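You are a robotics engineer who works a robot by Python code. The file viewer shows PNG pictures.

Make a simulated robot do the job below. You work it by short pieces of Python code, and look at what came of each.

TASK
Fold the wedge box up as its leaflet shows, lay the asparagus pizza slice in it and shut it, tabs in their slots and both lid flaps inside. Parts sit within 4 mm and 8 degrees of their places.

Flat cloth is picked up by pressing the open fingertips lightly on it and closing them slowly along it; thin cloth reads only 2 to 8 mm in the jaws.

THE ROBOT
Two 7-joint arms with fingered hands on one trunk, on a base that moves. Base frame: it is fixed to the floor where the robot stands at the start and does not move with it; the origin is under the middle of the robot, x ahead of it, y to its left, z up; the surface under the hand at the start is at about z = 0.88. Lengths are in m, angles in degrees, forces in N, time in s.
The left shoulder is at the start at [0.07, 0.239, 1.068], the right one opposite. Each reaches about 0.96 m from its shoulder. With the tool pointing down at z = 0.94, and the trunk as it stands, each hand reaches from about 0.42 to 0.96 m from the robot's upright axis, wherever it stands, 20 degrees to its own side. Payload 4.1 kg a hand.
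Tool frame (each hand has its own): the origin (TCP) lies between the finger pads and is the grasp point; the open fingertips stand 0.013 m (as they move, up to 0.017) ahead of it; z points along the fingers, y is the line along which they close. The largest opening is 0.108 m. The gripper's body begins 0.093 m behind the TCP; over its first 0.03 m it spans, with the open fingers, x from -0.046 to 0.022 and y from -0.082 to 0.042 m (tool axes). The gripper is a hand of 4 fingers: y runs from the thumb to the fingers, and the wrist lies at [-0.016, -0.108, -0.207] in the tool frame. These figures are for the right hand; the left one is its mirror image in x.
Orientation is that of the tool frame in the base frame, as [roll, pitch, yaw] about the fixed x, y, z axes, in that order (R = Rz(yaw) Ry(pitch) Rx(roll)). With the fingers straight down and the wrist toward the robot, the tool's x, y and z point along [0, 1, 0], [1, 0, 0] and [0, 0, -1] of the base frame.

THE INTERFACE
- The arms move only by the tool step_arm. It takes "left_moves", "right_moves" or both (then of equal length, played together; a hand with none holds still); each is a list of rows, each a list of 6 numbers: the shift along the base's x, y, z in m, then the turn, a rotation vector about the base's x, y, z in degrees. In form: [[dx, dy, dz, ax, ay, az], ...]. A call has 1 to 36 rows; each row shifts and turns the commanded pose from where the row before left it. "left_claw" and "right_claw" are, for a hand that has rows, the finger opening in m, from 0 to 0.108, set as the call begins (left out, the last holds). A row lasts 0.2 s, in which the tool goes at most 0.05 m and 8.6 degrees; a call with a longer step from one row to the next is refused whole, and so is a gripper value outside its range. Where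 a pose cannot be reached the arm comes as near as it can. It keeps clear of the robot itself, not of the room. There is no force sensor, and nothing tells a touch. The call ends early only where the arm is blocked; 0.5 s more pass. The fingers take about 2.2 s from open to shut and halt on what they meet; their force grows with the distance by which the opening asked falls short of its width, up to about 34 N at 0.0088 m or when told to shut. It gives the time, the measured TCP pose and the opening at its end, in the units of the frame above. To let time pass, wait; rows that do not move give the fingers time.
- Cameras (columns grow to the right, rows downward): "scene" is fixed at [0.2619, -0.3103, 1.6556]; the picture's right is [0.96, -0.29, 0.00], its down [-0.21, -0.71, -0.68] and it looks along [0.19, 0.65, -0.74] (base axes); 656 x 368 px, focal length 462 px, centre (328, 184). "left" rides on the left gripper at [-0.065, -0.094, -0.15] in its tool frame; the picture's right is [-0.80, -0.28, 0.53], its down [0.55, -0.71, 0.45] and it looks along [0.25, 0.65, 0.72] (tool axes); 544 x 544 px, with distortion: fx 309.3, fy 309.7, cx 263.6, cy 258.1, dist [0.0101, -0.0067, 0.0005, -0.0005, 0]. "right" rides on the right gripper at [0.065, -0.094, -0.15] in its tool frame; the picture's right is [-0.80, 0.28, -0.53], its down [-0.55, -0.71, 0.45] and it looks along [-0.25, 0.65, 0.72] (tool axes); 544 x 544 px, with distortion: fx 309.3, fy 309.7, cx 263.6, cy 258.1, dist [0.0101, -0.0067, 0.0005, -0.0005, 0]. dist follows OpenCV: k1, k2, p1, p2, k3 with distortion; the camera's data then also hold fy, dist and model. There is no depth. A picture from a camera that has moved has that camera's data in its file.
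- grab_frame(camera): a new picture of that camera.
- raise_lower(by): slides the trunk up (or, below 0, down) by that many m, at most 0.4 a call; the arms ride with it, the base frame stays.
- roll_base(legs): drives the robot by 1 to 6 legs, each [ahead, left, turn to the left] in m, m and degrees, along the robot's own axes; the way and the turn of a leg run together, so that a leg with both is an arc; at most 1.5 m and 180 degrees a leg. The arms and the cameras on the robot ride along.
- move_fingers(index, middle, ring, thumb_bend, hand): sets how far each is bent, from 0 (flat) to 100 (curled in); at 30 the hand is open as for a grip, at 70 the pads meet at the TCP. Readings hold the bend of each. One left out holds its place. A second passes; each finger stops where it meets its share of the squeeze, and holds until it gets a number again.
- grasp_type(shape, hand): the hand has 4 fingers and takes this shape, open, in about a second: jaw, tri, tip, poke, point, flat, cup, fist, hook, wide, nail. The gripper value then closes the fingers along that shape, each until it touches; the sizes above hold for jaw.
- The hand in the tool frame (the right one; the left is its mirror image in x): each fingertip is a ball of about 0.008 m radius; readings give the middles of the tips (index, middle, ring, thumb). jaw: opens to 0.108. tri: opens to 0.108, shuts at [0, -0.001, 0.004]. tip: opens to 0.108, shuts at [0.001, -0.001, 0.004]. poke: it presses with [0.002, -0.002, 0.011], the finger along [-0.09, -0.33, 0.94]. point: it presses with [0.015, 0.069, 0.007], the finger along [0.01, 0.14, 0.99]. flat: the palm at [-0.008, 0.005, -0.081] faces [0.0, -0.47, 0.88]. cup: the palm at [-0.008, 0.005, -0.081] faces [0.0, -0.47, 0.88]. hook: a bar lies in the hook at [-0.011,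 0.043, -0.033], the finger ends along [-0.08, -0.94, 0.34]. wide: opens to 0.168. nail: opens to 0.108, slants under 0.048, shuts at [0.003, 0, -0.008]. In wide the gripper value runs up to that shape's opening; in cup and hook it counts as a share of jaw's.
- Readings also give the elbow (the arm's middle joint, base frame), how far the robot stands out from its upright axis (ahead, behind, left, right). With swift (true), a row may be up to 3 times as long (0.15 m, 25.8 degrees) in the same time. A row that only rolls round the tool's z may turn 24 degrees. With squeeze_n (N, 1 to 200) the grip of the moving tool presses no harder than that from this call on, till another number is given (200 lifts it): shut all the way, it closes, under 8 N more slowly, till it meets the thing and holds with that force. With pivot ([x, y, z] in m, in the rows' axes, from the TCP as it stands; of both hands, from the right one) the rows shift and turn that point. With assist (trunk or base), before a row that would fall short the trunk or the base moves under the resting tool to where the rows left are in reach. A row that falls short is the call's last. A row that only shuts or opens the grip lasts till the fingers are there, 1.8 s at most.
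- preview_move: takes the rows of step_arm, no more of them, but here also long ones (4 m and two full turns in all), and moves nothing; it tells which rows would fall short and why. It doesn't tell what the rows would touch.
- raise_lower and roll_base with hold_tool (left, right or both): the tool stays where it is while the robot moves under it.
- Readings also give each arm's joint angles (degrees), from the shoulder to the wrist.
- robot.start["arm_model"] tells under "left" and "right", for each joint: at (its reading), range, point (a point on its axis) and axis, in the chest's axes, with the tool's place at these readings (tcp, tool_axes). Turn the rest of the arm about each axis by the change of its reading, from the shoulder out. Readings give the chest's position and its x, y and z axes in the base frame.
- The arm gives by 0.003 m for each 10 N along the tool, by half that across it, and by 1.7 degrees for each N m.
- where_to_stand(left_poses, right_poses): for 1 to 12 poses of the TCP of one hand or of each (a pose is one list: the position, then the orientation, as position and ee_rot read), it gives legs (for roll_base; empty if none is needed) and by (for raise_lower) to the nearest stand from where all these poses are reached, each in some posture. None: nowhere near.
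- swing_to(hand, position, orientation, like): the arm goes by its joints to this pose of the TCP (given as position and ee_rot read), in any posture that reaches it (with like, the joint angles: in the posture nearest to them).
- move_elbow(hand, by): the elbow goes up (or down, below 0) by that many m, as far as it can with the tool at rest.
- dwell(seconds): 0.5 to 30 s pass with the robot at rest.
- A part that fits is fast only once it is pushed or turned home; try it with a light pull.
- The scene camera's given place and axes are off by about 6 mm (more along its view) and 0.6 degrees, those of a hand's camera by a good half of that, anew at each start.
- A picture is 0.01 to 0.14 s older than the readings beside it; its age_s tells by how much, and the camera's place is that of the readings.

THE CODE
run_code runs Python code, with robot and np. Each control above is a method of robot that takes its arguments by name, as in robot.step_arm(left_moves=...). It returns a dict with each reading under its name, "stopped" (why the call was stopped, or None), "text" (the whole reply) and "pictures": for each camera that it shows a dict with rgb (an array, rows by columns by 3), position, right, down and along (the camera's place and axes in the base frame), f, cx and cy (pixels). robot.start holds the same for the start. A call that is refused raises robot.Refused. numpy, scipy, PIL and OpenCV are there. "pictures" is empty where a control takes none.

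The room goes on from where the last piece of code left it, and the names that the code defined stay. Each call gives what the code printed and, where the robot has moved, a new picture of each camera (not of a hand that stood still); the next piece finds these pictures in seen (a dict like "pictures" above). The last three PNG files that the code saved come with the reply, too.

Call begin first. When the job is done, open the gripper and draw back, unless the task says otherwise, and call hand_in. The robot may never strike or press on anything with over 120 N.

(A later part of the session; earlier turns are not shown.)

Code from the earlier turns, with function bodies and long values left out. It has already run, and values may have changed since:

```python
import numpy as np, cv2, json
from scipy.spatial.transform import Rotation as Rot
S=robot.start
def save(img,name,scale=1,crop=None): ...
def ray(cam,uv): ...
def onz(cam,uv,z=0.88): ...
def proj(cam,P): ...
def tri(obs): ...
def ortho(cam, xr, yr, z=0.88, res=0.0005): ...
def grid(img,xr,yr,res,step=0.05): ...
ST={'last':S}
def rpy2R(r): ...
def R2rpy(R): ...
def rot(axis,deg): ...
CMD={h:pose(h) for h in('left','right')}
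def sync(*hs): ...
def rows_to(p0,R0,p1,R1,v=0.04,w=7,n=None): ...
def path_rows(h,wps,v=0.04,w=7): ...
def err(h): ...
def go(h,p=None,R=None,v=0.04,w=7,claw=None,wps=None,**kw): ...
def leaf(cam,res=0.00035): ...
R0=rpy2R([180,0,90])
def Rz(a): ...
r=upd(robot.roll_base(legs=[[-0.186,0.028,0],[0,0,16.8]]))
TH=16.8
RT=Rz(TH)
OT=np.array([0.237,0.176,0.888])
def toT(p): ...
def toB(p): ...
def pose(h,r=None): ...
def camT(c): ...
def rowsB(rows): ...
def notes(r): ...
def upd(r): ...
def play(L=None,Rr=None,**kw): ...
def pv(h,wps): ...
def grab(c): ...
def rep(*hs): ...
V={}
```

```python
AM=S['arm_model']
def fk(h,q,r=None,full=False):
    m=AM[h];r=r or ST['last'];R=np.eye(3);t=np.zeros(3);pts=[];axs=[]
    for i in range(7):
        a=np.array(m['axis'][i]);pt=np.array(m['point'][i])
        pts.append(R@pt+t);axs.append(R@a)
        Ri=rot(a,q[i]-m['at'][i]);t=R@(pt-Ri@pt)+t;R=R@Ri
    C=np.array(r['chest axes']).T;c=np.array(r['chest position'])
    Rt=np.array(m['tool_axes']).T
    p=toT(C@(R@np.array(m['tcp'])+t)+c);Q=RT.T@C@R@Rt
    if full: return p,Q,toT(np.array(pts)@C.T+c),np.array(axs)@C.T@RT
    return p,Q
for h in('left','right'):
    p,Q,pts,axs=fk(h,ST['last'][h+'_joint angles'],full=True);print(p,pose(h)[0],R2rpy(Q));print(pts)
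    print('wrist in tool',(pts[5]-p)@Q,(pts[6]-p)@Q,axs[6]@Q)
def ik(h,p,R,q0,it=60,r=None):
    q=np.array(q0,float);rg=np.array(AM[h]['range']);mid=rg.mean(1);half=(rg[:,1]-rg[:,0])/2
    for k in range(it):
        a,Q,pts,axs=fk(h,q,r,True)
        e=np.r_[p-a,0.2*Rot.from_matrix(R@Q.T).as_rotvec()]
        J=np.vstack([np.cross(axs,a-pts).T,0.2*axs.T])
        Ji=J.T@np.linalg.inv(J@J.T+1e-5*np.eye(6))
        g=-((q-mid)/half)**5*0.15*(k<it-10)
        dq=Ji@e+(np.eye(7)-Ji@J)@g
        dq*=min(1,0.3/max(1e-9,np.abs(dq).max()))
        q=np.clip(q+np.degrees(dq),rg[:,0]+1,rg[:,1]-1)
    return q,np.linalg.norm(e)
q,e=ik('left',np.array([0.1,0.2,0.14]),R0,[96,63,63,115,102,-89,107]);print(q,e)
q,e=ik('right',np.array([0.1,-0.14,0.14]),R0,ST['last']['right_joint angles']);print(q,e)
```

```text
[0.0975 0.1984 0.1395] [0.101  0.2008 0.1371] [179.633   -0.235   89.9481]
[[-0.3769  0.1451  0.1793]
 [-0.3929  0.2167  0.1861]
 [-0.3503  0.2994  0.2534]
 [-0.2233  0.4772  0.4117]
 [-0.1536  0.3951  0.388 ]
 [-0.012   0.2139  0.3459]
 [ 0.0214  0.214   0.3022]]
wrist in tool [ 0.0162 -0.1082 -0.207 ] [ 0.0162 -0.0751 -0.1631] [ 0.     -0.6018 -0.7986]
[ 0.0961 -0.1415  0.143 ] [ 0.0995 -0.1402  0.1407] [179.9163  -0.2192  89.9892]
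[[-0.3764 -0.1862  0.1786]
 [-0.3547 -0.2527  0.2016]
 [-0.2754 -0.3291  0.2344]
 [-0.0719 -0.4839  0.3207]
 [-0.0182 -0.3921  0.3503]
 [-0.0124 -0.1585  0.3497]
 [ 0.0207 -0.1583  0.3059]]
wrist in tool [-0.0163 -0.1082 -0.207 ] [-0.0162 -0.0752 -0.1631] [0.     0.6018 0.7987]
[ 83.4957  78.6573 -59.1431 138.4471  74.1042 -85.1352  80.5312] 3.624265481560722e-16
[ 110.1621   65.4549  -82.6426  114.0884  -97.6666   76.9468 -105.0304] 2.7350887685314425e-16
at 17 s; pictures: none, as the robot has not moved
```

```python
import copy
def fake(dz=0,dx=0,dy=0):
    r=dict(ST['last']);r['chest position']=list(np.array(r['chest position'])+RT@np.array([dx,dy,dz]));return r
rng=np.random.default_rng(0)
def iks(h,p,R,r=None,n=14):
    rg=np.array(AM[h]['range']);out=[]
    for k in range(n):
        q0=rg.mean(1)+(rg[:,1]-rg[:,0])*0.4*rng.uniform(-1,1,7)
        q,e=ik(h,np.array(p),R,q0,r=r)
        if e<1e-3 and not any(np.abs(q-o[0]).max()<25 for o in out):
            out.append((q,np.minimum(q-rg[:,0],rg[:,1]-q).min(),fk(h,q,r,True)[2][3]))
    return sorted(out,key=lambda o:-o[1])
for dz in(0,0.15,0.3):
  for h,p,R in(('left',[0.1,0.05,0.02],Rz(-30)@R0),('right',[0.1,-0.05,0.02],Rz(30)@R0)):
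    print(dz,h)
    for q,m,el in iks(h,p,R,fake(dz))[:4]: print('  ',np.round(q),round(m),el)
```

```text
0 left
   [  79.   58.  -62.  115. -111.   69. -132.] 29 [-0.0494  0.4441  0.221 ]
   [ 143.   35. -146.  115. -114.    7.  -86.] 1 [-0.1196  0.2218  0.5129]
0 right
   [  94.   54.  -79.  113. -109.   61. -123.] 31 [-0.0315 -0.4415  0.288 ]
   [ 71.  48. -62. 133.  54. -83.  68.] 11 [-0.027  -0.45    0.1515]
   [ 97.  56. -94. 134.  54. -59.  83.] 10 [-0.0397 -0.4482  0.3023]
0.15 left
   [  98.   49. -109.  114. -131.   40.  -99.] 30 [-0.0172  0.3692  0.444 ]
   [ 35.  34. -47. 128.  29. -87.  43.] 16 [-0.1308  0.3906  0.0822]
   [ 58.  52. -77. 130.  32. -68.  68.] 14 [-0.0711  0.4484  0.2353]
   [  23.    4.   -2.  118. -161.  103.  170.] 2 [-0.1934  0.2333 -0.0105]
0.15 right
   [  90.   46.  -96.  112. -129.   49. -106.] 32 [-0.0049 -0.4064  0.3932]
   [ 36.  27. -47. 125.  25. -92.  42.] 19 [-0.121  -0.3835  0.0619]
   [ 70.  48. -90. 127.  31. -64.  80.] 17 [-0.0311 -0.4517  0.2821]
0.3 left
   [ 21.  27. -49. 112.  15. -70.  33.] 32 [-0.211   0.3638  0.1625]
   [ 43.  43. -80. 113.  16. -57.  65.] 31 [-0.1136  0.428   0.2819]
   [  54.   45.  -75.  103. -145.   51. -128.] 19 [-0.0696  0.421   0.3411]
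0.3 right
   [ 21.  19. -48. 110.  11. -74.  30.] 34 [-0.2137 -0.3541  0.1413]
   [  67.   40.  -89.  101. -146.   50. -112.] 18 [-0.0203 -0.4101  0.3868]
at 17 s; pictures: none, as the robot has not moved
```

```python
r=upd(robot.raise_lower(by=0.3));sync();rep()
def swing(h,p,R,like=None):
    kw={} if like is None else {'like':[float(x) for x in like]}
    r=upd(robot.swing_to(hand=h,position=[float(x) for x in toB(p)],orientation=[float(x) for x in R2rpy(RT@R)],**kw))
    CMD[h]=(np.array(p,float),R);return r
for h,p in(('left',[0.05,0.22,0.33]),('right',[0.05,-0.22,0.33])):
    q,e=ik(h,np.array(p),R0,[21,25,-48,110,11,-74,30]);print(q,e)
    try: swing(h,p,R0,q)
    except robot.Refused as ex: print('refused',ex)
rep()
```

```text
left [101.6 201.  436.4] [179.9  -0.1  90. ] open 0.1076 err [0. 0. 0.] [0. 0. 0.] q [-47.0, 137.5, 62.6, 132.1, 79.6, -58.1, 83.0]
right [  99.5 -138.5  440.5] [180.   -0.1  90.1] open 0.1078 err [0. 0. 0.] [0. 0. 0.] q [97.1, 63.4, -64.1, 114.7, -102.0, 88.4, -107.0]
[ 54.1638  77.8469 -47.1698 143.      55.8905 -88.1759  83.419 ] 0.05627492292520157
[ 64.7244  73.5584 -58.49   143.      54.6917 -90.6749  91.3161] 0.06394366614335222
left [ 49.6 220.2 329.5] [180.   0.  90.] open 0.1076 err [-0.4  0.2 -0.5] [0. 0. 0.] q [-31.7, 146.3, 20.8, 144.4, 44.2, -37.4, 114.4]
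right [  51.3 -220.6  329.2] [-179.6   -0.2   89.9] open 0.1079 err [ 1.3 -0.6 -0.8] [ 0.2  0.4 -0.1] q [-40.3, 146.8, 35.0, 144.2, 50.2, -45.2, 113.7]
at 28 s; pictures: scene, right, left
```

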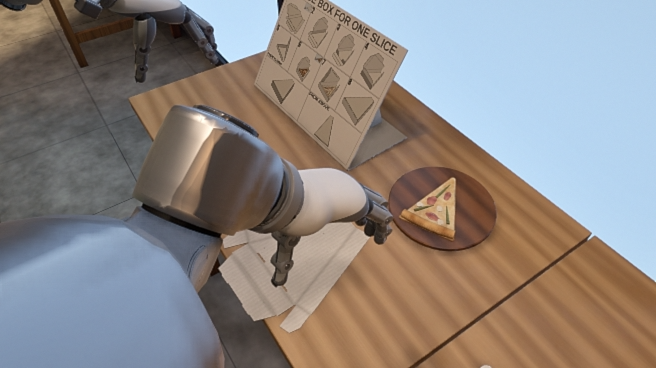

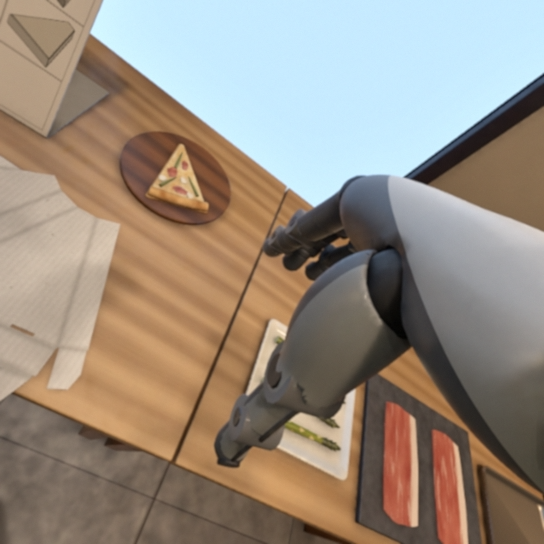

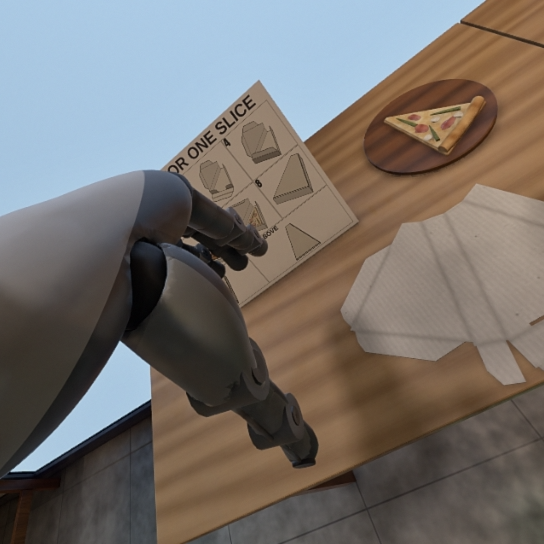

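```python
V['l2']=grab('left');V['r2']=grab('right')
r=upd(robot.roll_base(legs=[[-0.07,0,0]]));sync();rep()
for h,p,R in(('left',[0.08,0.17,0.17],Rz(-10)@R0),('right',[0.08,-0.17,0.17],Rz(10)@R0)):
    q,e=ik(h,np.array(p),R,[21,25,-48,110,11,-74,30]);print(q,e)
    if e<1e-3:
        try: swing(h,p,R,q)
        except robot.Refused as ex: print('refused',ex)
rep()
V['l3']=grab('left');V['r3']=grab('right')
```

```text
left [-21.6 219.4 330.4] [179.9   0.   89.9] open 0.1076 err [0. 0. 0.] [0. 0. 0.] q [-31.9, 146.5, 20.9, 144.1, 44.2, -37.3, 114.4]
right [ -18.7 -219.1  330.8] [180.    0.1  90. ] open 0.1079 err [0. 0. 0.] [0. 0. 0.] q [-40.4, 147.0, 34.9, 144.1, 50.0, -45.3, 113.7]
[ 35.144   47.994  -45.2046 124.414   30.3459 -82.5167  55.9994] 1.9414289940782382e-16
[ 38.3486  44.3414 -49.2169 124.6417  27.9096 -86.1629  60.0466] 5.483666754630766e-16
left [ 79.9 170.4 170.7] [180.   0.  80.] open 0.1076 err [-0.1  0.4  0.7] [0. 0. 0.] q [34.5, 47.5, -44.2, 125.8, 29.9, -84.1, 55.7]
right [  81.1 -169.6  170. ] [179.9   0.2 100.2] open 0.1079 err [1.1 0.4 0. ] [-0.2 -0.1  0.2] q [38.8, 45.4, -49.9, 125.3, 28.1, -85.6, 60.9]
at 38 s; pictures: scene, right, left
```

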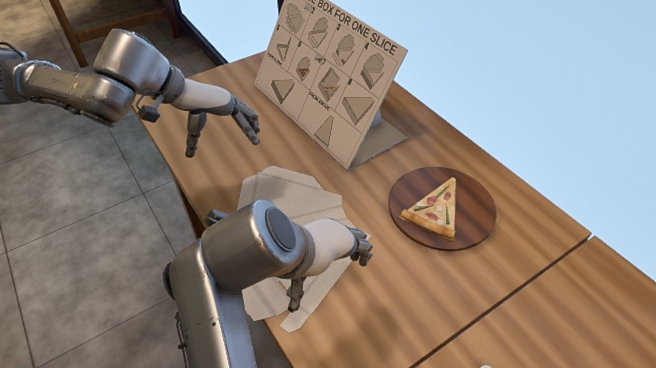

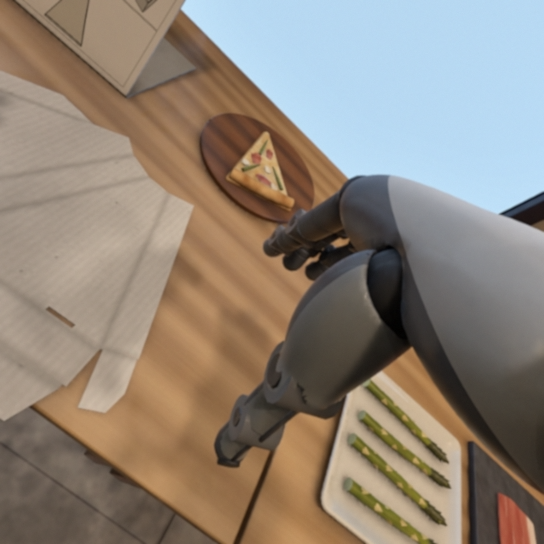

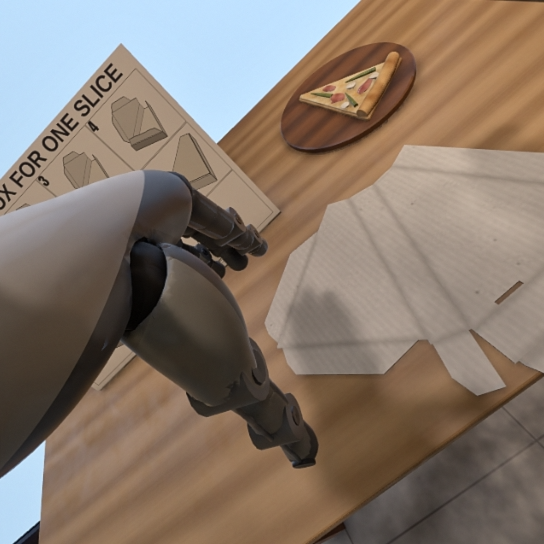

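```python
def Ry(a): return rot([0,1,0],a)
def Rx(a): return rot([1,0,0],a)
go('right',[0.05,-0.30,0.17],Rz(10)@R0)
go('left',[0.06,0.07,0.12],Rz(-20)@R0);V['l4']=grab('left');rep('left')
go('left',[0.09,0.10,0.14],Rz(-45)@Ry(10)@R0);V['l5']=grab('left');rep('left')
go('left',[0.0,0.04,0.08],Rz(-10)@R0);V['l6']=grab('left');rep('left')
xr=(-0.06,0.30);yr=(-0.2,0.26)
save(grid(ortho(V['l4'],xr,yr,0.002,0.0004),xr,yr,0.0004),'a.png')
save(grid(ortho(V['l5'],xr,yr,0.002,0.0004),xr,yr,0.0004),'b.png')
save(grid(ortho(V['l6'],xr,yr,0.002,0.0004),xr,yr,0.0004),'c.png')
```

```text
left [ 60.2  69.7 117.7] [180.   -0.1  70.3] open 0.1076 err [ 0.2 -0.3 -2.3] [ 0.1 -0.   0.3] q [35.3, 37.0, -53.7, 121.3, 22.1, -81.1, 53.0]
left [ 91.6 101.9 139.4] [-169.9    0.2   44.8] open 0.1076 err [ 1.6  1.9 -0.6] [-0.1  0.2 -0.2] q [47.5, 44.6, -53.1, 113.2, 54.7, -73.6, 23.7]
left [ 1.8 39.5 80.3] [-179.9    0.    80. ] open 0.1076 err [ 1.8 -0.5  0.3] [ 0.   0.1 -0. ] q [29.8, 30.8, -61.3, 123.8, 7.4, -89.9, 65.8]
at 45 s; pictures: scene, right, left, a.png, b.png, c.png
```

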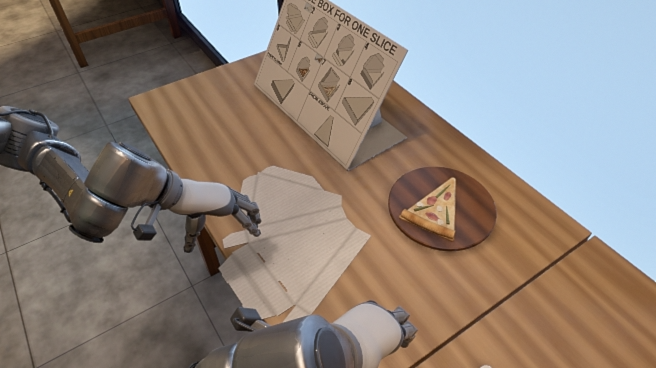

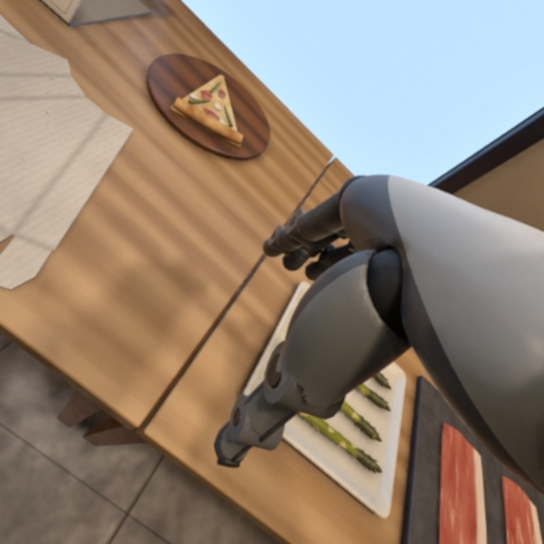

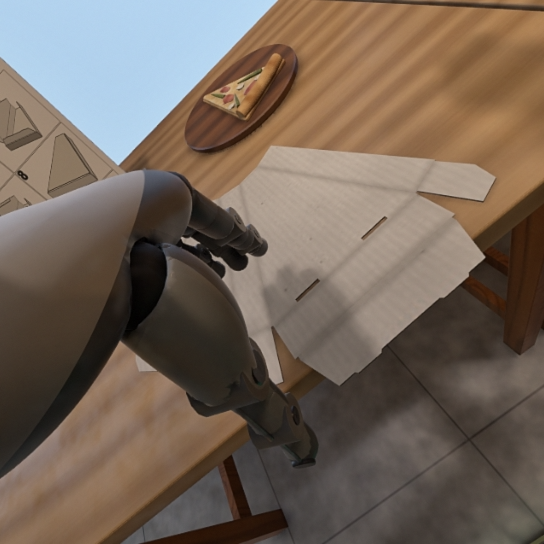

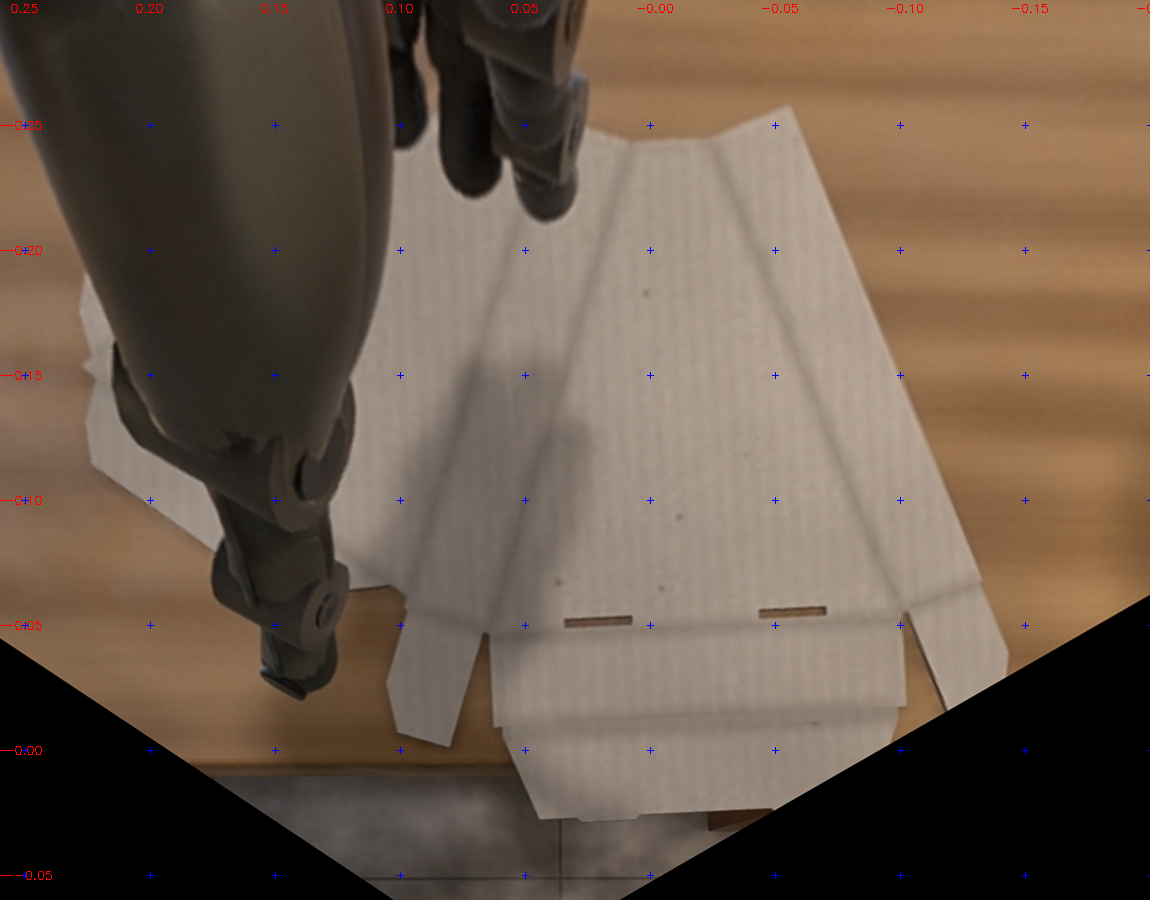

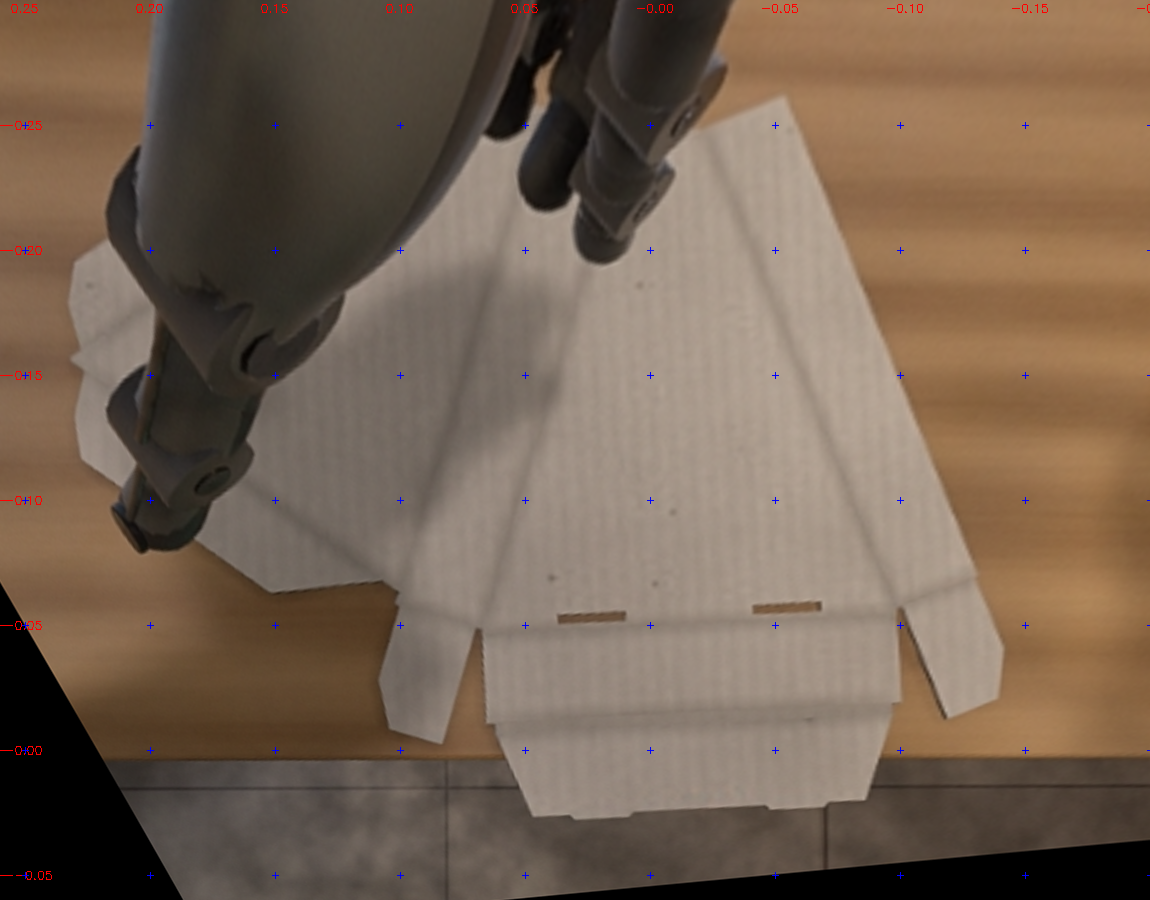

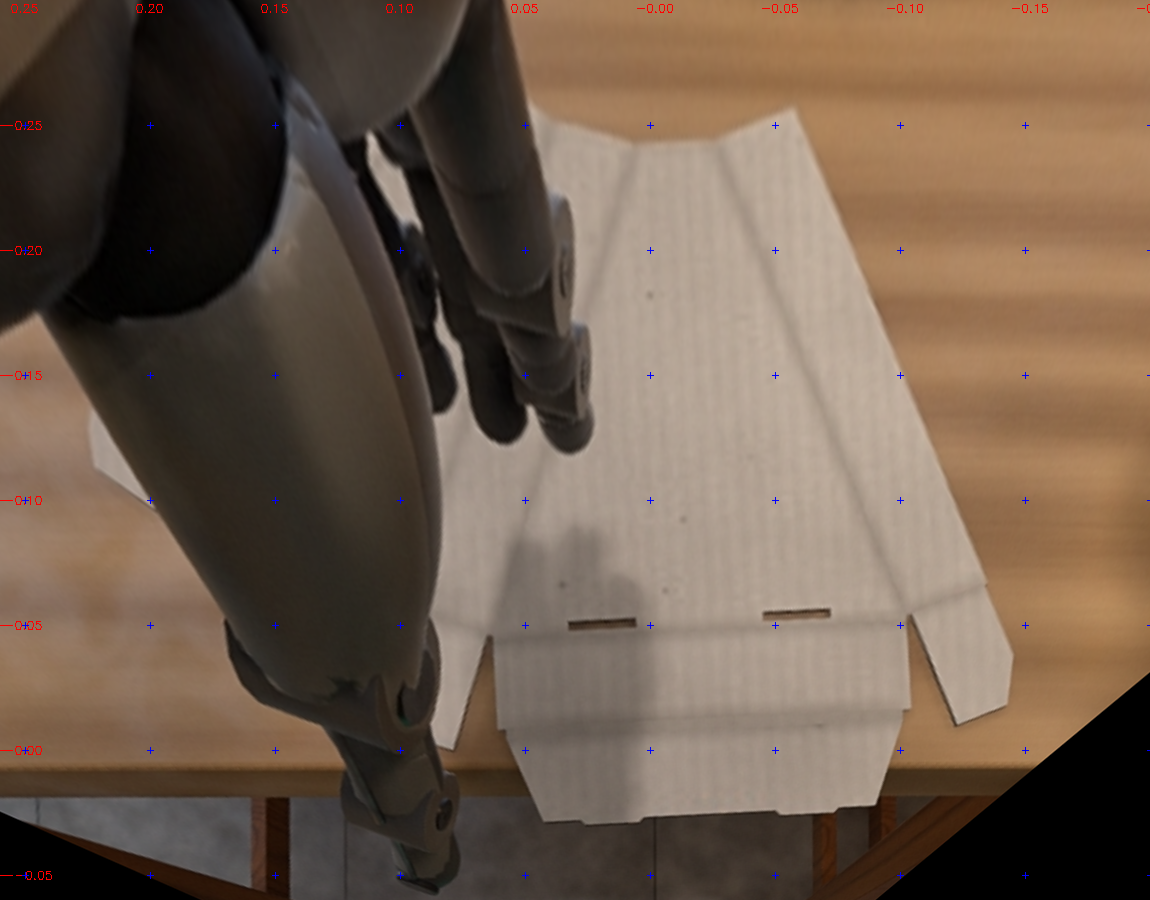

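```python
def dwell(s=0.5): return upd(robot.dwell(seconds=s))
def look(name,c):
    dwell(0.5);V[name]=grab(c);return V[name]
look('l6','left')
go('left',[0.03,0.14,0.14],Rz(15)@Ry(5)@R0);look('l7','left')
go('left',[0.13,0.14,0.12],Rz(-35)@Ry(20)@R0);look('l8','left')
go('left',[0.0,0.30,0.17],Rz(-10)@R0);look('l9','left')
go('right',[0.06,-0.07,0.13],Rz(15)@R0);look('r4','right')
go('right',[0.11,-0.07,0.13],Rz(45)@Ry(10)@R0);look('r5','right')
go('right',[0.0,-0.04,0.09],Rz(0)@R0);look('r6','right')
go('right',[0.13,0.04,0.14],Rz(20)@Ry(10)@R0);look('r7','right')
go('right',[0.05,0.06,0.12],Rz(0)@R0);look('r8','right');rep()
go('right',[0.0,-0.36,0.12],Rz(0)@R0);look('s1','scene')
save(grid(ortho(V['r7'],xr,yr,0.002,0.0004),xr,yr,0.0004),'a.png')
save(grid(ortho(V['r8'],xr,yr,0.002,0.0004),xr,yr,0.0004),'b.png')
```

```text
left [  1.3 301.3 168.1] [-179.6    0.1   80. ] open 0.1076 err [ 1.3  1.3 -1.9] [-0.   0.4 -0. ] q [11.0, 60.8, -23.7, 136.2, 36.1, -76.3, 45.2]
right [ 49.8  59.4 121.3] [180.    0.3  90.1] open 0.1079 err [-0.2 -0.6  1.3] [-0.3 -0.   0.1] q [46.0, 11.9, -65.1, 105.3, 10.4, -100.9, 79.2]
at 67 s; pictures: scene, right, left, a.png, b.png
```

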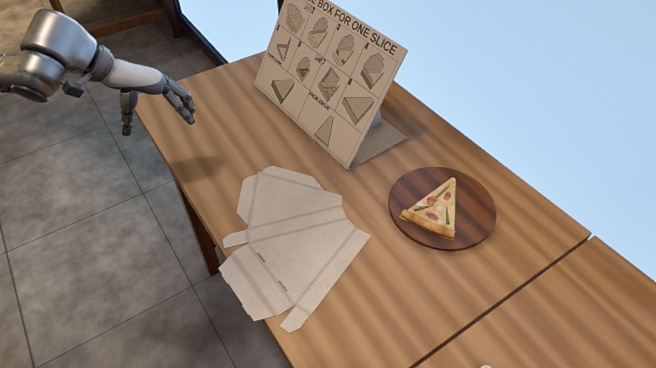

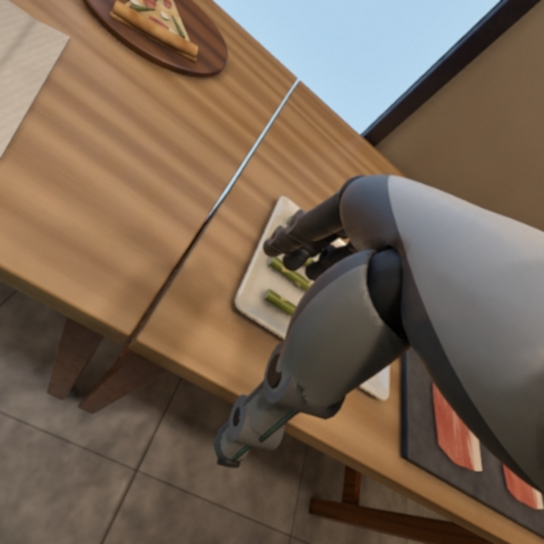

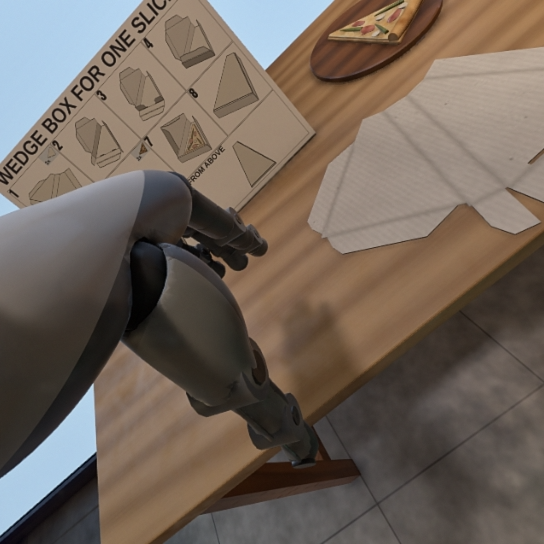

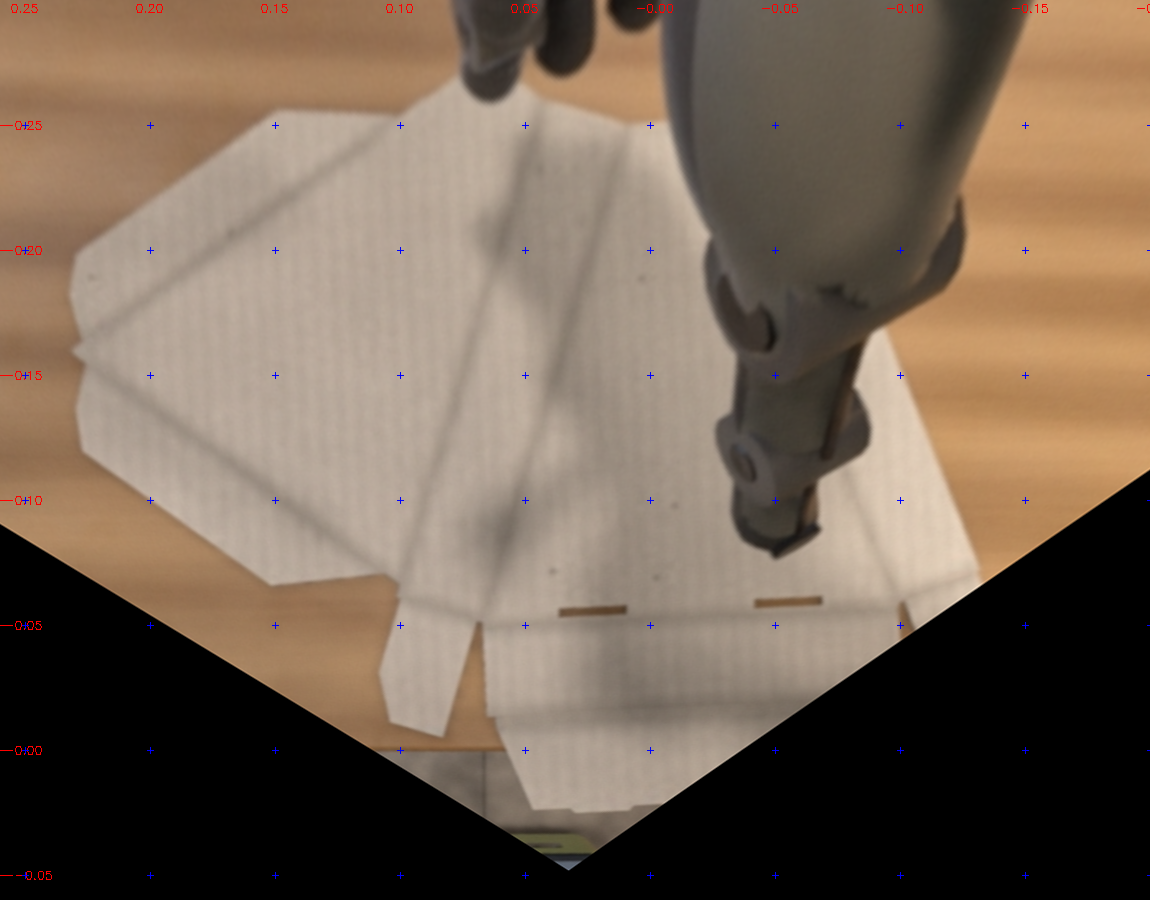

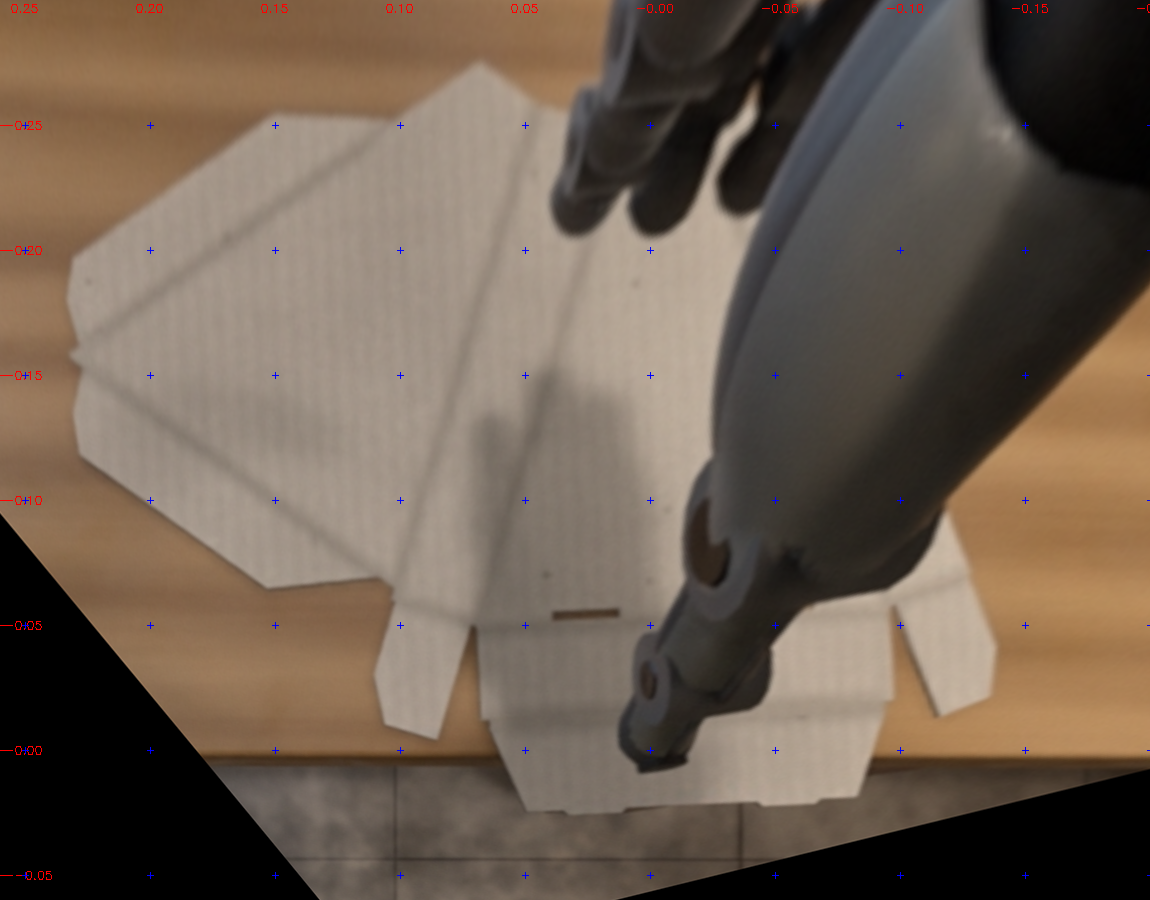

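```python
from scipy.optimize import least_squares
from scipy.ndimage import map_coordinates, gaussian_filter
px=[(708,130),(785,96),(977,577),(1004,647),(998,698),(947,717),(903,606),(897,606),(901,701),(892,703),(866,799),(533,816),(496,724),(487,723),(482,628),(477,627),(443,743),(389,728),(379,679),(400,600),(386,578),(272,590),(81,455),(76,413),(85,368),(71,356),(81,346),(69,300),(75,258),(275,113),(397,118),(483,63),(545,103),(628,130)]
P0=np.array([[0.30-r*0.0004,0.26-c*0.0004] for c,r in px]);NP=len(P0)
hm=np.zeros((544,544),np.uint8)
cv2.fillPoly(hm,[np.array([(0,205),(150,160),(195,168),(245,205),(278,245),(250,285),(265,350),(305,395),(328,450),(305,480),(240,450),(180,410),(115,355),(0,490)])],1)
HM={'left':hm,'right':hm[:,::-1].copy(),'scene':np.zeros((368,656),np.uint8)}
HM['right']=np.roll(HM['right'],-16,1);HM['right'][:,520:]=HM['right'][:,519:520]
CAL={k:np.zeros(6) for k in HM}
def corr(c,d=None):
    d=CAL[c['name']] if d is None else d
    M=np.stack([c['right'],c['down'],c['along']],1);U,_,Vt=np.linalg.svd(M);M=U@Vt
    c=dict(c);c['position']=c['position']+M@d[:3];M=M@Rot.from_rotvec(d[3:]).as_matrix()
    c['right'],c['down'],c['along']=M.T;return c
def feat(c):
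    im=c['rgb'].astype(float);return -(im[...,0]-im[...,2])/(im.sum(2)+10)
def measure(c,P,z,rad):
    cc=corr(c);F=gaussian_filter(feat(c),0.6);Lm=gaussian_filter(c['rgb'].astype(float).mean(2),0.6);out=[]
    Hh,Ww=F.shape
    for i in range(NP):
        a,b=P[i],P[(i+1)%NP];Ln=np.linalg.norm(b-a)
        if Ln<0.012: continue
        n=np.array([(b-a)[1],-(b-a)[0]])/Ln
        for t in np.linspace(0.004/Ln,1-0.004/Ln,max(2,int(Ln/0.008))):
            m=a+t*(b-a)
            if i in(5,6,7,13,14,15) and m[0]>0.035: continue
            if i==10 and (0.1<t<0.32 or 0.68<t<0.9): continue
            s=np.linspace(-rad,rad,41);uv=proj(cc,np.c_[m+s[:,None]*n,np.full(41,z)])
            if uv.min()<3 or uv[:,0].max()>Ww-4 or uv[:,1].max()>Hh-4: continue
            if HM[c['name']][uv[:,1].astype(int),uv[:,0].astype(int)].any(): continue
            if -0.012<m[0]<0.003: continue
            g=map_coordinates(Lm/1500 if m[0]<0 else F,[uv[:,1],uv[:,0]],order=3)
            d=-np.gradient(g)*SG;k=np.argmax(d)
            if k in(0,40) or abs(g[0]-g[-1])<0.03: continue
            w=np.clip(d-0.5*d[k],0,None);w[np.abs(np.arange(41)-k)>8]=0
            out.append((i,(uv*w[:,None]).sum(0)/w.sum()))
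    return out
# outward sign
a,b=P0[1],P0[2];n=np.array([(b-a)[1],-(b-a)[0]]);SG=1 if n[1]<0 else -1
keys=['l4','l5','l6','l7','l8','l9','r4','r5','r6','r7','r8','s1']
P=P0.copy();Z=0.002;DV={k:np.zeros(6) for k in keys}
for it,rad in enumerate([0.006,0.004,0.003]):
    M={k:measure(V[k],P,Z,rad*(1.6 if k[0]=='s' else 1)) for k in keys}
    def res(x,ret=False):
        Pp=x[:2*NP].reshape(-1,2);z=x[2*NP];cal=dict(zip(('left','right','scene'),x[2*NP+1:].reshape(3,6)));o=[]
        for k in keys:
            cc=corr(V[k],cal[V[k]['name']]);I=np.array([m[0] for m in M[k]]);W=onz(cc,np.array([m[1] for m in M[k]]),z)[:,:2]
            a,b=Pp[I],Pp[(I+1)%NP];t=(b-a)/np.linalg.norm(b-a,axis=1)[:,None]
            o.append(((W-a)[:,0]*t[:,1]-(W-a)[:,1]*t[:,0])/(0.001 if k[0]=='s' else 0.0006))
        if ret: return o
        o.append((Pp-P0).ravel()/0.01)
        for nme,s in(('left',0.6),('right',0.6),('scene',1.2)): o.append(cal[nme]/np.r_[[0.004*s]*3,[0.007*s]*3])
        return np.concatenate(o)
    x0=np.r_[P.ravel(),Z,CAL['left'],CAL['right'],CAL['scene']]
    sol=least_squares(res,x0,loss='soft_l1',x_scale=0.001);x=sol.x
    P=x[:2*NP].reshape(-1,2);Z=x[2*NP];CAL.update(dict(zip(('left','right','scene'),x[2*NP+1:].reshape(3,6))))
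    print(it,Z,[ (k,len(o),round(float(np.median(np.abs(o))),2)) for k,o in zip(keys,res(x,True))])
for k in CAL: print(k,CAL[k][:3]*1000,np.degrees(CAL[k][3:]))
print(np.round(P*1000,1).tolist())
```

```text
0 -0.0030280203790639167 [('l4', 69, 1.29), ('l5', 77, 0.71), ('l6', 63, 0.68), ('l7', 77, 1.04), ('l8', 68, 0.32), ('l9', 87, 0.38), ('r4', 81, 0.96), ('r5', 66, 0.4), ('r6', 80, 1.08), ('r7', 71, 0.89), ('r8', 87, 1.0), ('s1', 126, 0.16)]
1 -0.0033248725766260685 [('l4', 69, 1.35), ('l5', 82, 0.64), ('l6', 66, 0.58), ('l7', 78, 1.05), ('l8', 70, 0.4), ('l9', 85, 0.47), ('r4', 84, 0.8), ('r5', 89, 0.55), ('r6', 78, 0.83), ('r7', 71, 0.95), ('r8', 85, 1.08), ('s1', 128, 0.19)]
2 -0.0033651868508837047 [('l4', 69, 1.36), ('l5', 82, 0.92), ('l6', 65, 0.67), ('l7', 78, 1.01), ('l8', 69, 0.39), ('l9', 86, 0.51), ('r4', 85, 0.78), ('r5', 91, 0.46), ('r6', 82, 0.77), ('r7', 68, 0.98), ('r8', 84, 1.11), ('s1', 127, 0.19)]
left [-3.7268 -3.4931  2.1072] [0.1024 0.0791 0.306 ]
right [ 5.1784 -2.9517  2.0608] [-0.2852 -0.297  -0.0227]
scene [ 4.785   0.2142 -2.9391] [-0.1881  0.3896  0.5396]
[[259.9, -26.6], [273.3, -60.4], [93.4, -131.8], [45.0, -148.7], [26.1, -146.3], [17.6, -125.2], [60.0, -108.4], [55.4, -112.4], [19.0, -102.6], [17.2, -102.5], [-14.9, -92.3], [-21.3, 44.7], [11.4, 59.2], [12.8, 59.2], [47.1, 72.2], [49.2, 69.1], [8.3, 81.0], [14.8, 103.0], [35.2, 107.4], [63.3, 99.1], [75.7, 101.3], [70.5, 150.5], [122.8, 224.4], [134.9, 230.5], [153.1, 228.0], [157.6, 231.6], [161.4, 229.5], [191.5, 232.3], [206.3, 230.3], [264.6, 147.9], [262.2, 97.7], [286.0, 63.1], [268.9, 39.2], [258.5, 4.2]]
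at 67 s; pictures: none, as the robot has not moved
```

```python
def tipsW(h,r=None):
    r=r or ST['last'];p,R=pose(h,r);return p+np.array(r[h+'_fingertips'])@R.T
ims=[]
for h in('left','right'):
    c=grab(h);T=tipsW(h);im=cv2.resize(c['rgb'],None,fx=4,fy=4,interpolation=cv2.INTER_CUBIC)
    im=np.clip(im*1.6,0,255).astype(np.uint8)
    for cc,col in((c,(255,0,0)),(corr(c),(0,255,0))):
        for t in T:
            u=proj(cc,t)[0];d=np.linalg.norm(t-cc['position']);
            cv2.circle(im,tuple(int(v) for v in (u+0.5)*4-0.5),int(4*309*0.008/d),col,1)
    ims.append(im[760:1950,760:1400])
    p,R=pose(h);print((c['position']-p)@R,np.stack([c['right'],c['down'],c['along']])@R)
save(np.hstack(ims),'a.png')
```

```text
[-0.0649 -0.0924 -0.1504] [[-0.7989 -0.282   0.5313]
 [ 0.5479 -0.7054  0.4497]
 [ 0.2478  0.6504  0.7181]]
[ 0.0642 -0.0934 -0.1491] [[-0.7986  0.2807 -0.5323]
 [-0.5476 -0.7058  0.4496]
 [-0.2494  0.6505  0.7173]]
at 67 s; pictures: a.png
```

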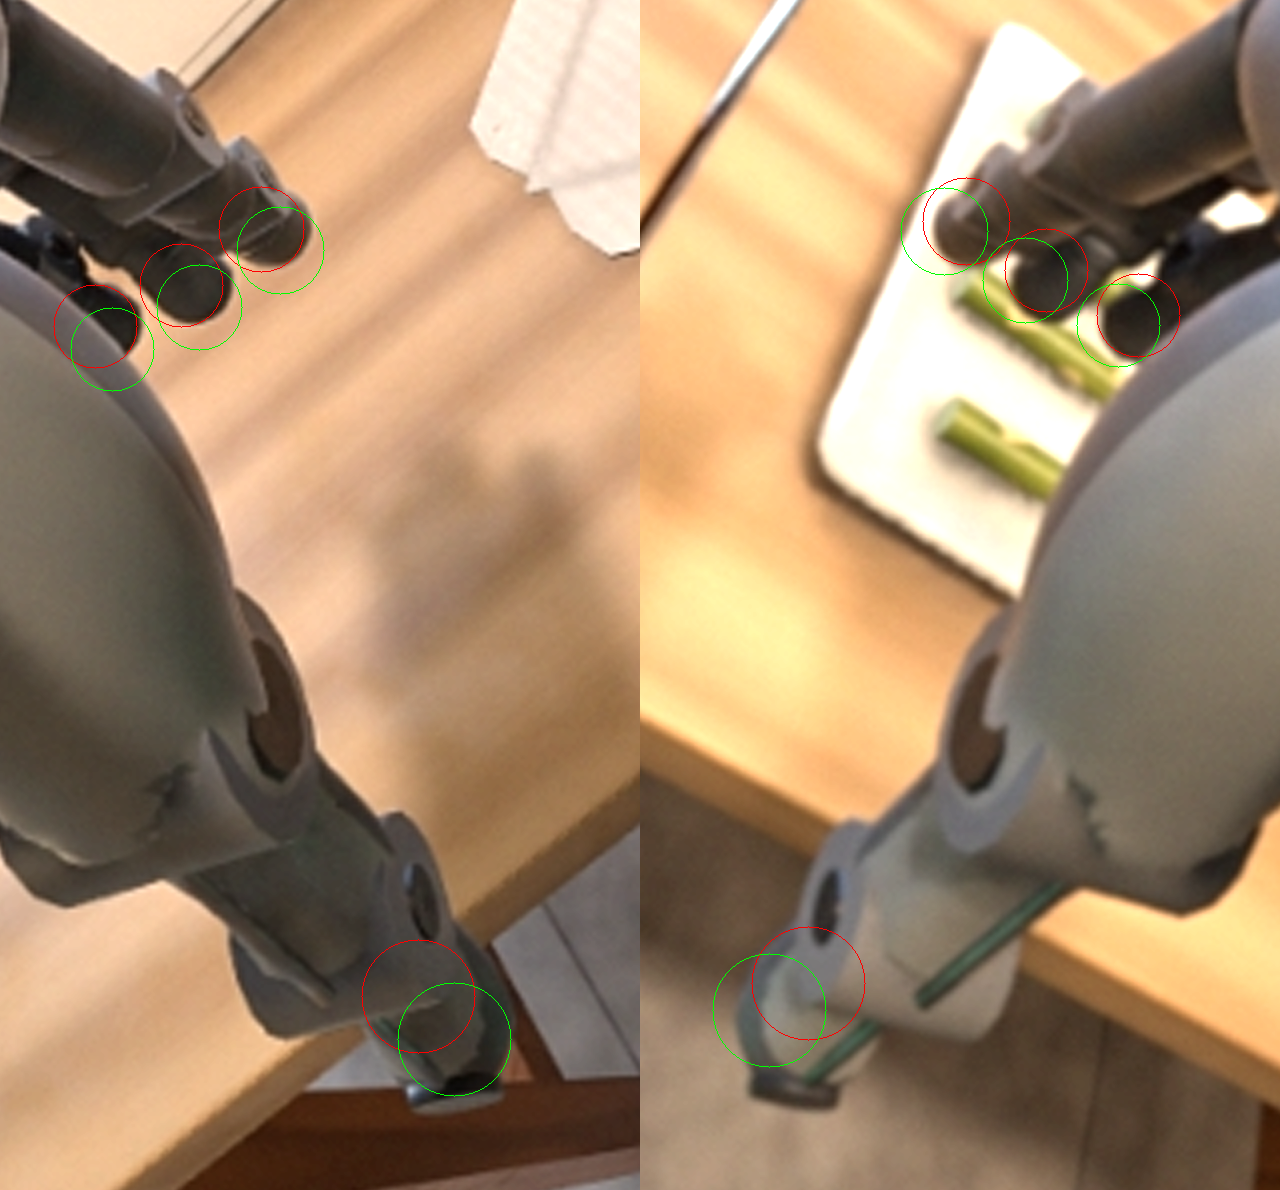

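```python
for k in keys[:-1]:
    c=V[k];p,R=c['tool'];print(k,np.round((c['position']-p)@R*1000,1),end='; ')
def shape(h,s): return upd(robot.grasp_type(shape=s,hand=h))
RL=Rz(-50)@Ry(-20)@R0
print(pv('left',[([0.12,0.10,0.09],RL)]))
go('right',[0.12,-0.12,0.06],R0)
go('left',[0.12,0.10,0.09],RL);rep()
c=look('h1','left')
```

```text
l4 [ -63.7  -94.  -150.1]; l5 [ -67.3  -93.7 -150.1]; l6 [ -64.6  -93.6 -151.6]; l7 [ -64.3  -93.4 -148.4]; l8 [ -65.2  -93.6 -150.5]; l9 [ -65.4  -92.7 -151.5]; r4 [  65.9  -94.7 -148.5]; r5 [  66.1  -94.1 -149.3]; r6 [  63.9  -93.  -149.5]; r7 [  66.7  -94.9 -150.5]; r8 [  66.1  -93.2 -148.5]; every row is in reach
left [120.4  98.5  89.4] [160.2   0.2  39.9] open 0.1076 err [ 0.4 -1.5 -0.6] [ 0.   0.3 -0.1] q [28.1, 43.2, -44.5, 109.0, 46.1, -38.0, 5.2]
right [ 123.4 -119.7   59.5] [-180.     0.    89.8] open 0.1079 err [ 3.4  0.3 -0.5] [ 0.   0.  -0.2] q [37.2, 31.5, -57.4, 104.4, 13.8, -80.0, 68.8]
at 73 s; pictures: scene, right, left
```

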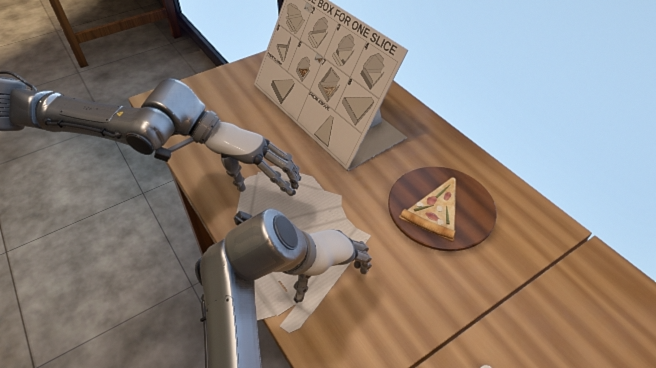

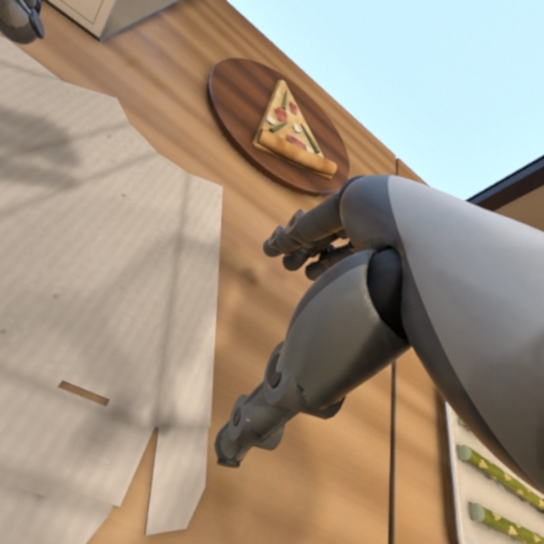

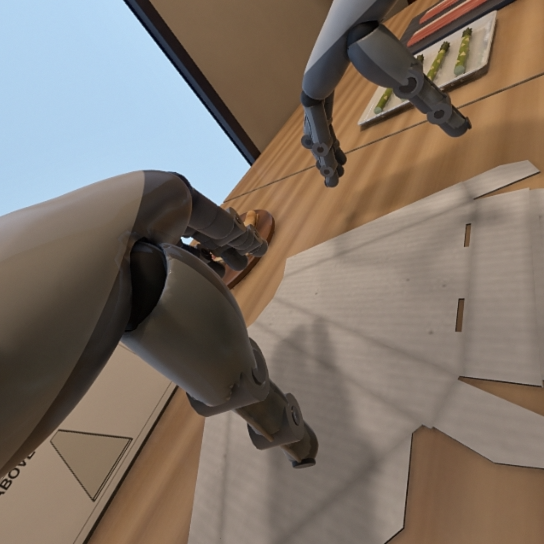

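```python
go('left',[0.13,0.08,0.09],Rz(-48)@Ry(-38)@R0);dwell(0.5)
def plane(cam,o,ex,ey,w,h,res):
    # o top-left, ex right, ey down
    A,B=np.meshgrid(np.arange(0,w,res),np.arange(0,h,res))
    Pp=np.array(o)+A.reshape(-1,1)*np.array(ex)+B.reshape(-1,1)*np.array(ey)
    uv=proj(cam,Pp).reshape(A.shape+(2,)).astype(np.float32)
    return cv2.remap(cam['rgb'],uv[...,0],uv[...,1],cv2.INTER_CUBIC)
def side(lbl):
    c=grab('left');p,R=CMD['right'];res=0.0005
    im=plane(c,p+np.array([0.10,0.005,0.16]),[-1,0,0],[0,0,-1],0.20,0.19,res);im=(255*(im/255.)**0.65).astype(np.uint8)
    for a in np.arange(0,0.2,0.02):
        for b in np.arange(0,0.19,0.02): cv2.drawMarker(im,(int(a/res),int(b/res)),(0,0,255),cv2.MARKER_CROSS,4,1)
    cv2.drawMarker(im,(200,320),(255,0,0),cv2.MARKER_CROSS,12,1)
    cv2.putText(im,lbl,(5,15),0,0.55,(255,255,0),2);print(lbl,ST['last']['right_opening'],ST['last']['right_bend'],ST['last']['right_fingertips']);return im
def claw(h,o,**kw): return play([[0]*6] if h=='left' else None,[[0]*6] if h=='right' else None,**{h+'_claw':o},**kw)
ims=[side('jaw')]
claw('right',0.03);ims.append(side('jaw .03'))
claw('right',0.0);ims.append(side('jaw 0'))
shape('right','tip');ims.append(side('tip'))
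claw('right',0.03);ims.append(side('tip .03'))
claw('right',0.0);ims.append(side('tip 0'))
save(np.vstack([np.hstack(ims[:3]),np.hstack(ims[3:])]),'a.png')
ims=[]
shape('right','nail');claw('right',0.045);ims.append(side('nail .045'))
claw('right',0.02);ims.append(side('nail .02'))
claw('right',0.0);ims.append(side('nail 0'))
for s in('poke','point','hook'):
    shape('right',s);ims.append(side(s))
save(np.vstack([np.hstack(ims[:3]),np.hstack(ims[3:])]),'b.png')
```

```text
jaw 0.1079 [30.0, 30.0, 30.0, 30.0] [[0.009, 0.0607, 0.0045], [-0.0092, 0.0624, 0.0047], [-0.0277, 0.0618, -0.0003], [-0.0067, -0.0611, 0.0026]]
jaw .03 0.0307 [60.0, 59.0, 59.0, 58.0] [[0.008, 0.0215, 0.004], [-0.0097, 0.0226, 0.0042], [-0.0271, 0.0241, -0.0006], [-0.0015, -0.0237, 0.0032]]
jaw 0 0.0003 [70.0, 71.0, 71.0, 70.0] [[0.0079, 0.0041, 0.005], [-0.0098, 0.0021, 0.0048], [-0.0268, 0.0049, -0.0005], [0.0023, -0.0062, 0.0033]]
tip 0.1033 [32.0, 93.0, 94.0, 30.0] [[0.0022, 0.0557, 0.0048], [-0.0104, -0.0062, -0.0507], [-0.0268, -0.0081, -0.0582], [-0.0065, -0.0523, 0.0045]]
tip .03 0.0278 [66.0, 94.0, 95.0, 60.0] [[0.0023, 0.0149, 0.0032], [-0.0096, -0.0045, -0.0517], [-0.0269, -0.0081, -0.0605], [-0.0002, -0.0166, 0.0009]]
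tip 0 0.0002 [68.0, 93.0, 95.0, 70.0] [[0.0023, 0.0055, 0.0052], [-0.0091, -0.0039, -0.0506], [-0.0268, -0.0082, -0.0585], [0.001, -0.0081, 0.0035]]
nail .045 0.0453 [60.0, 93.0, 95.0, 30.0] [[0.0004, 0.0296, -0.0079], [-0.0089, -0.0042, -0.0511], [-0.0267, -0.007, -0.0597], [-0.0022, -0.0316, -0.0077]]
nail .02 0.0196 [71.0, 93.0, 95.0, 31.0] [[0.0021, 0.0164, -0.0082], [-0.0085, -0.0034, -0.0518], [-0.0272, -0.0074, -0.0599], [0.0016, -0.0165, -0.0088]]
nail 0 0.0 [74.0, 94.0, 96.0, 30.0] [[0.0029, 0.0059, -0.0079], [-0.01, -0.0037, -0.053], [-0.0268, -0.009, -0.0606], [0.0022, -0.0047, -0.0104]]
poke 0.0 [67.0, 90.0, 93.0, 100.0] [[0.0012, 0.0063, 0.0052], [-0.01, -0.0037, -0.0449], [-0.0268, -0.0075, -0.057], [0.0067, -0.0007, -0.0413]]
point 0.0 [25.0, 98.0, 98.0, 100.0] [[0.0151, 0.0713, -0.0008], [-0.0108, -0.008, -0.0591], [-0.0271, -0.0115, -0.0653], [0.0107, 0.037, -0.0291]]
hook 0.0402 [41.0, 50.0, 55.0, 78.0] [[0.0096, 0.0523, -0.0121], [-0.0108, 0.0415, -0.0105], [-0.0318, 0.0358, -0.0165], [0.0131, 0.0489, -0.0252]]
at 94 s; pictures: scene, right, left, a.png, b.png
```

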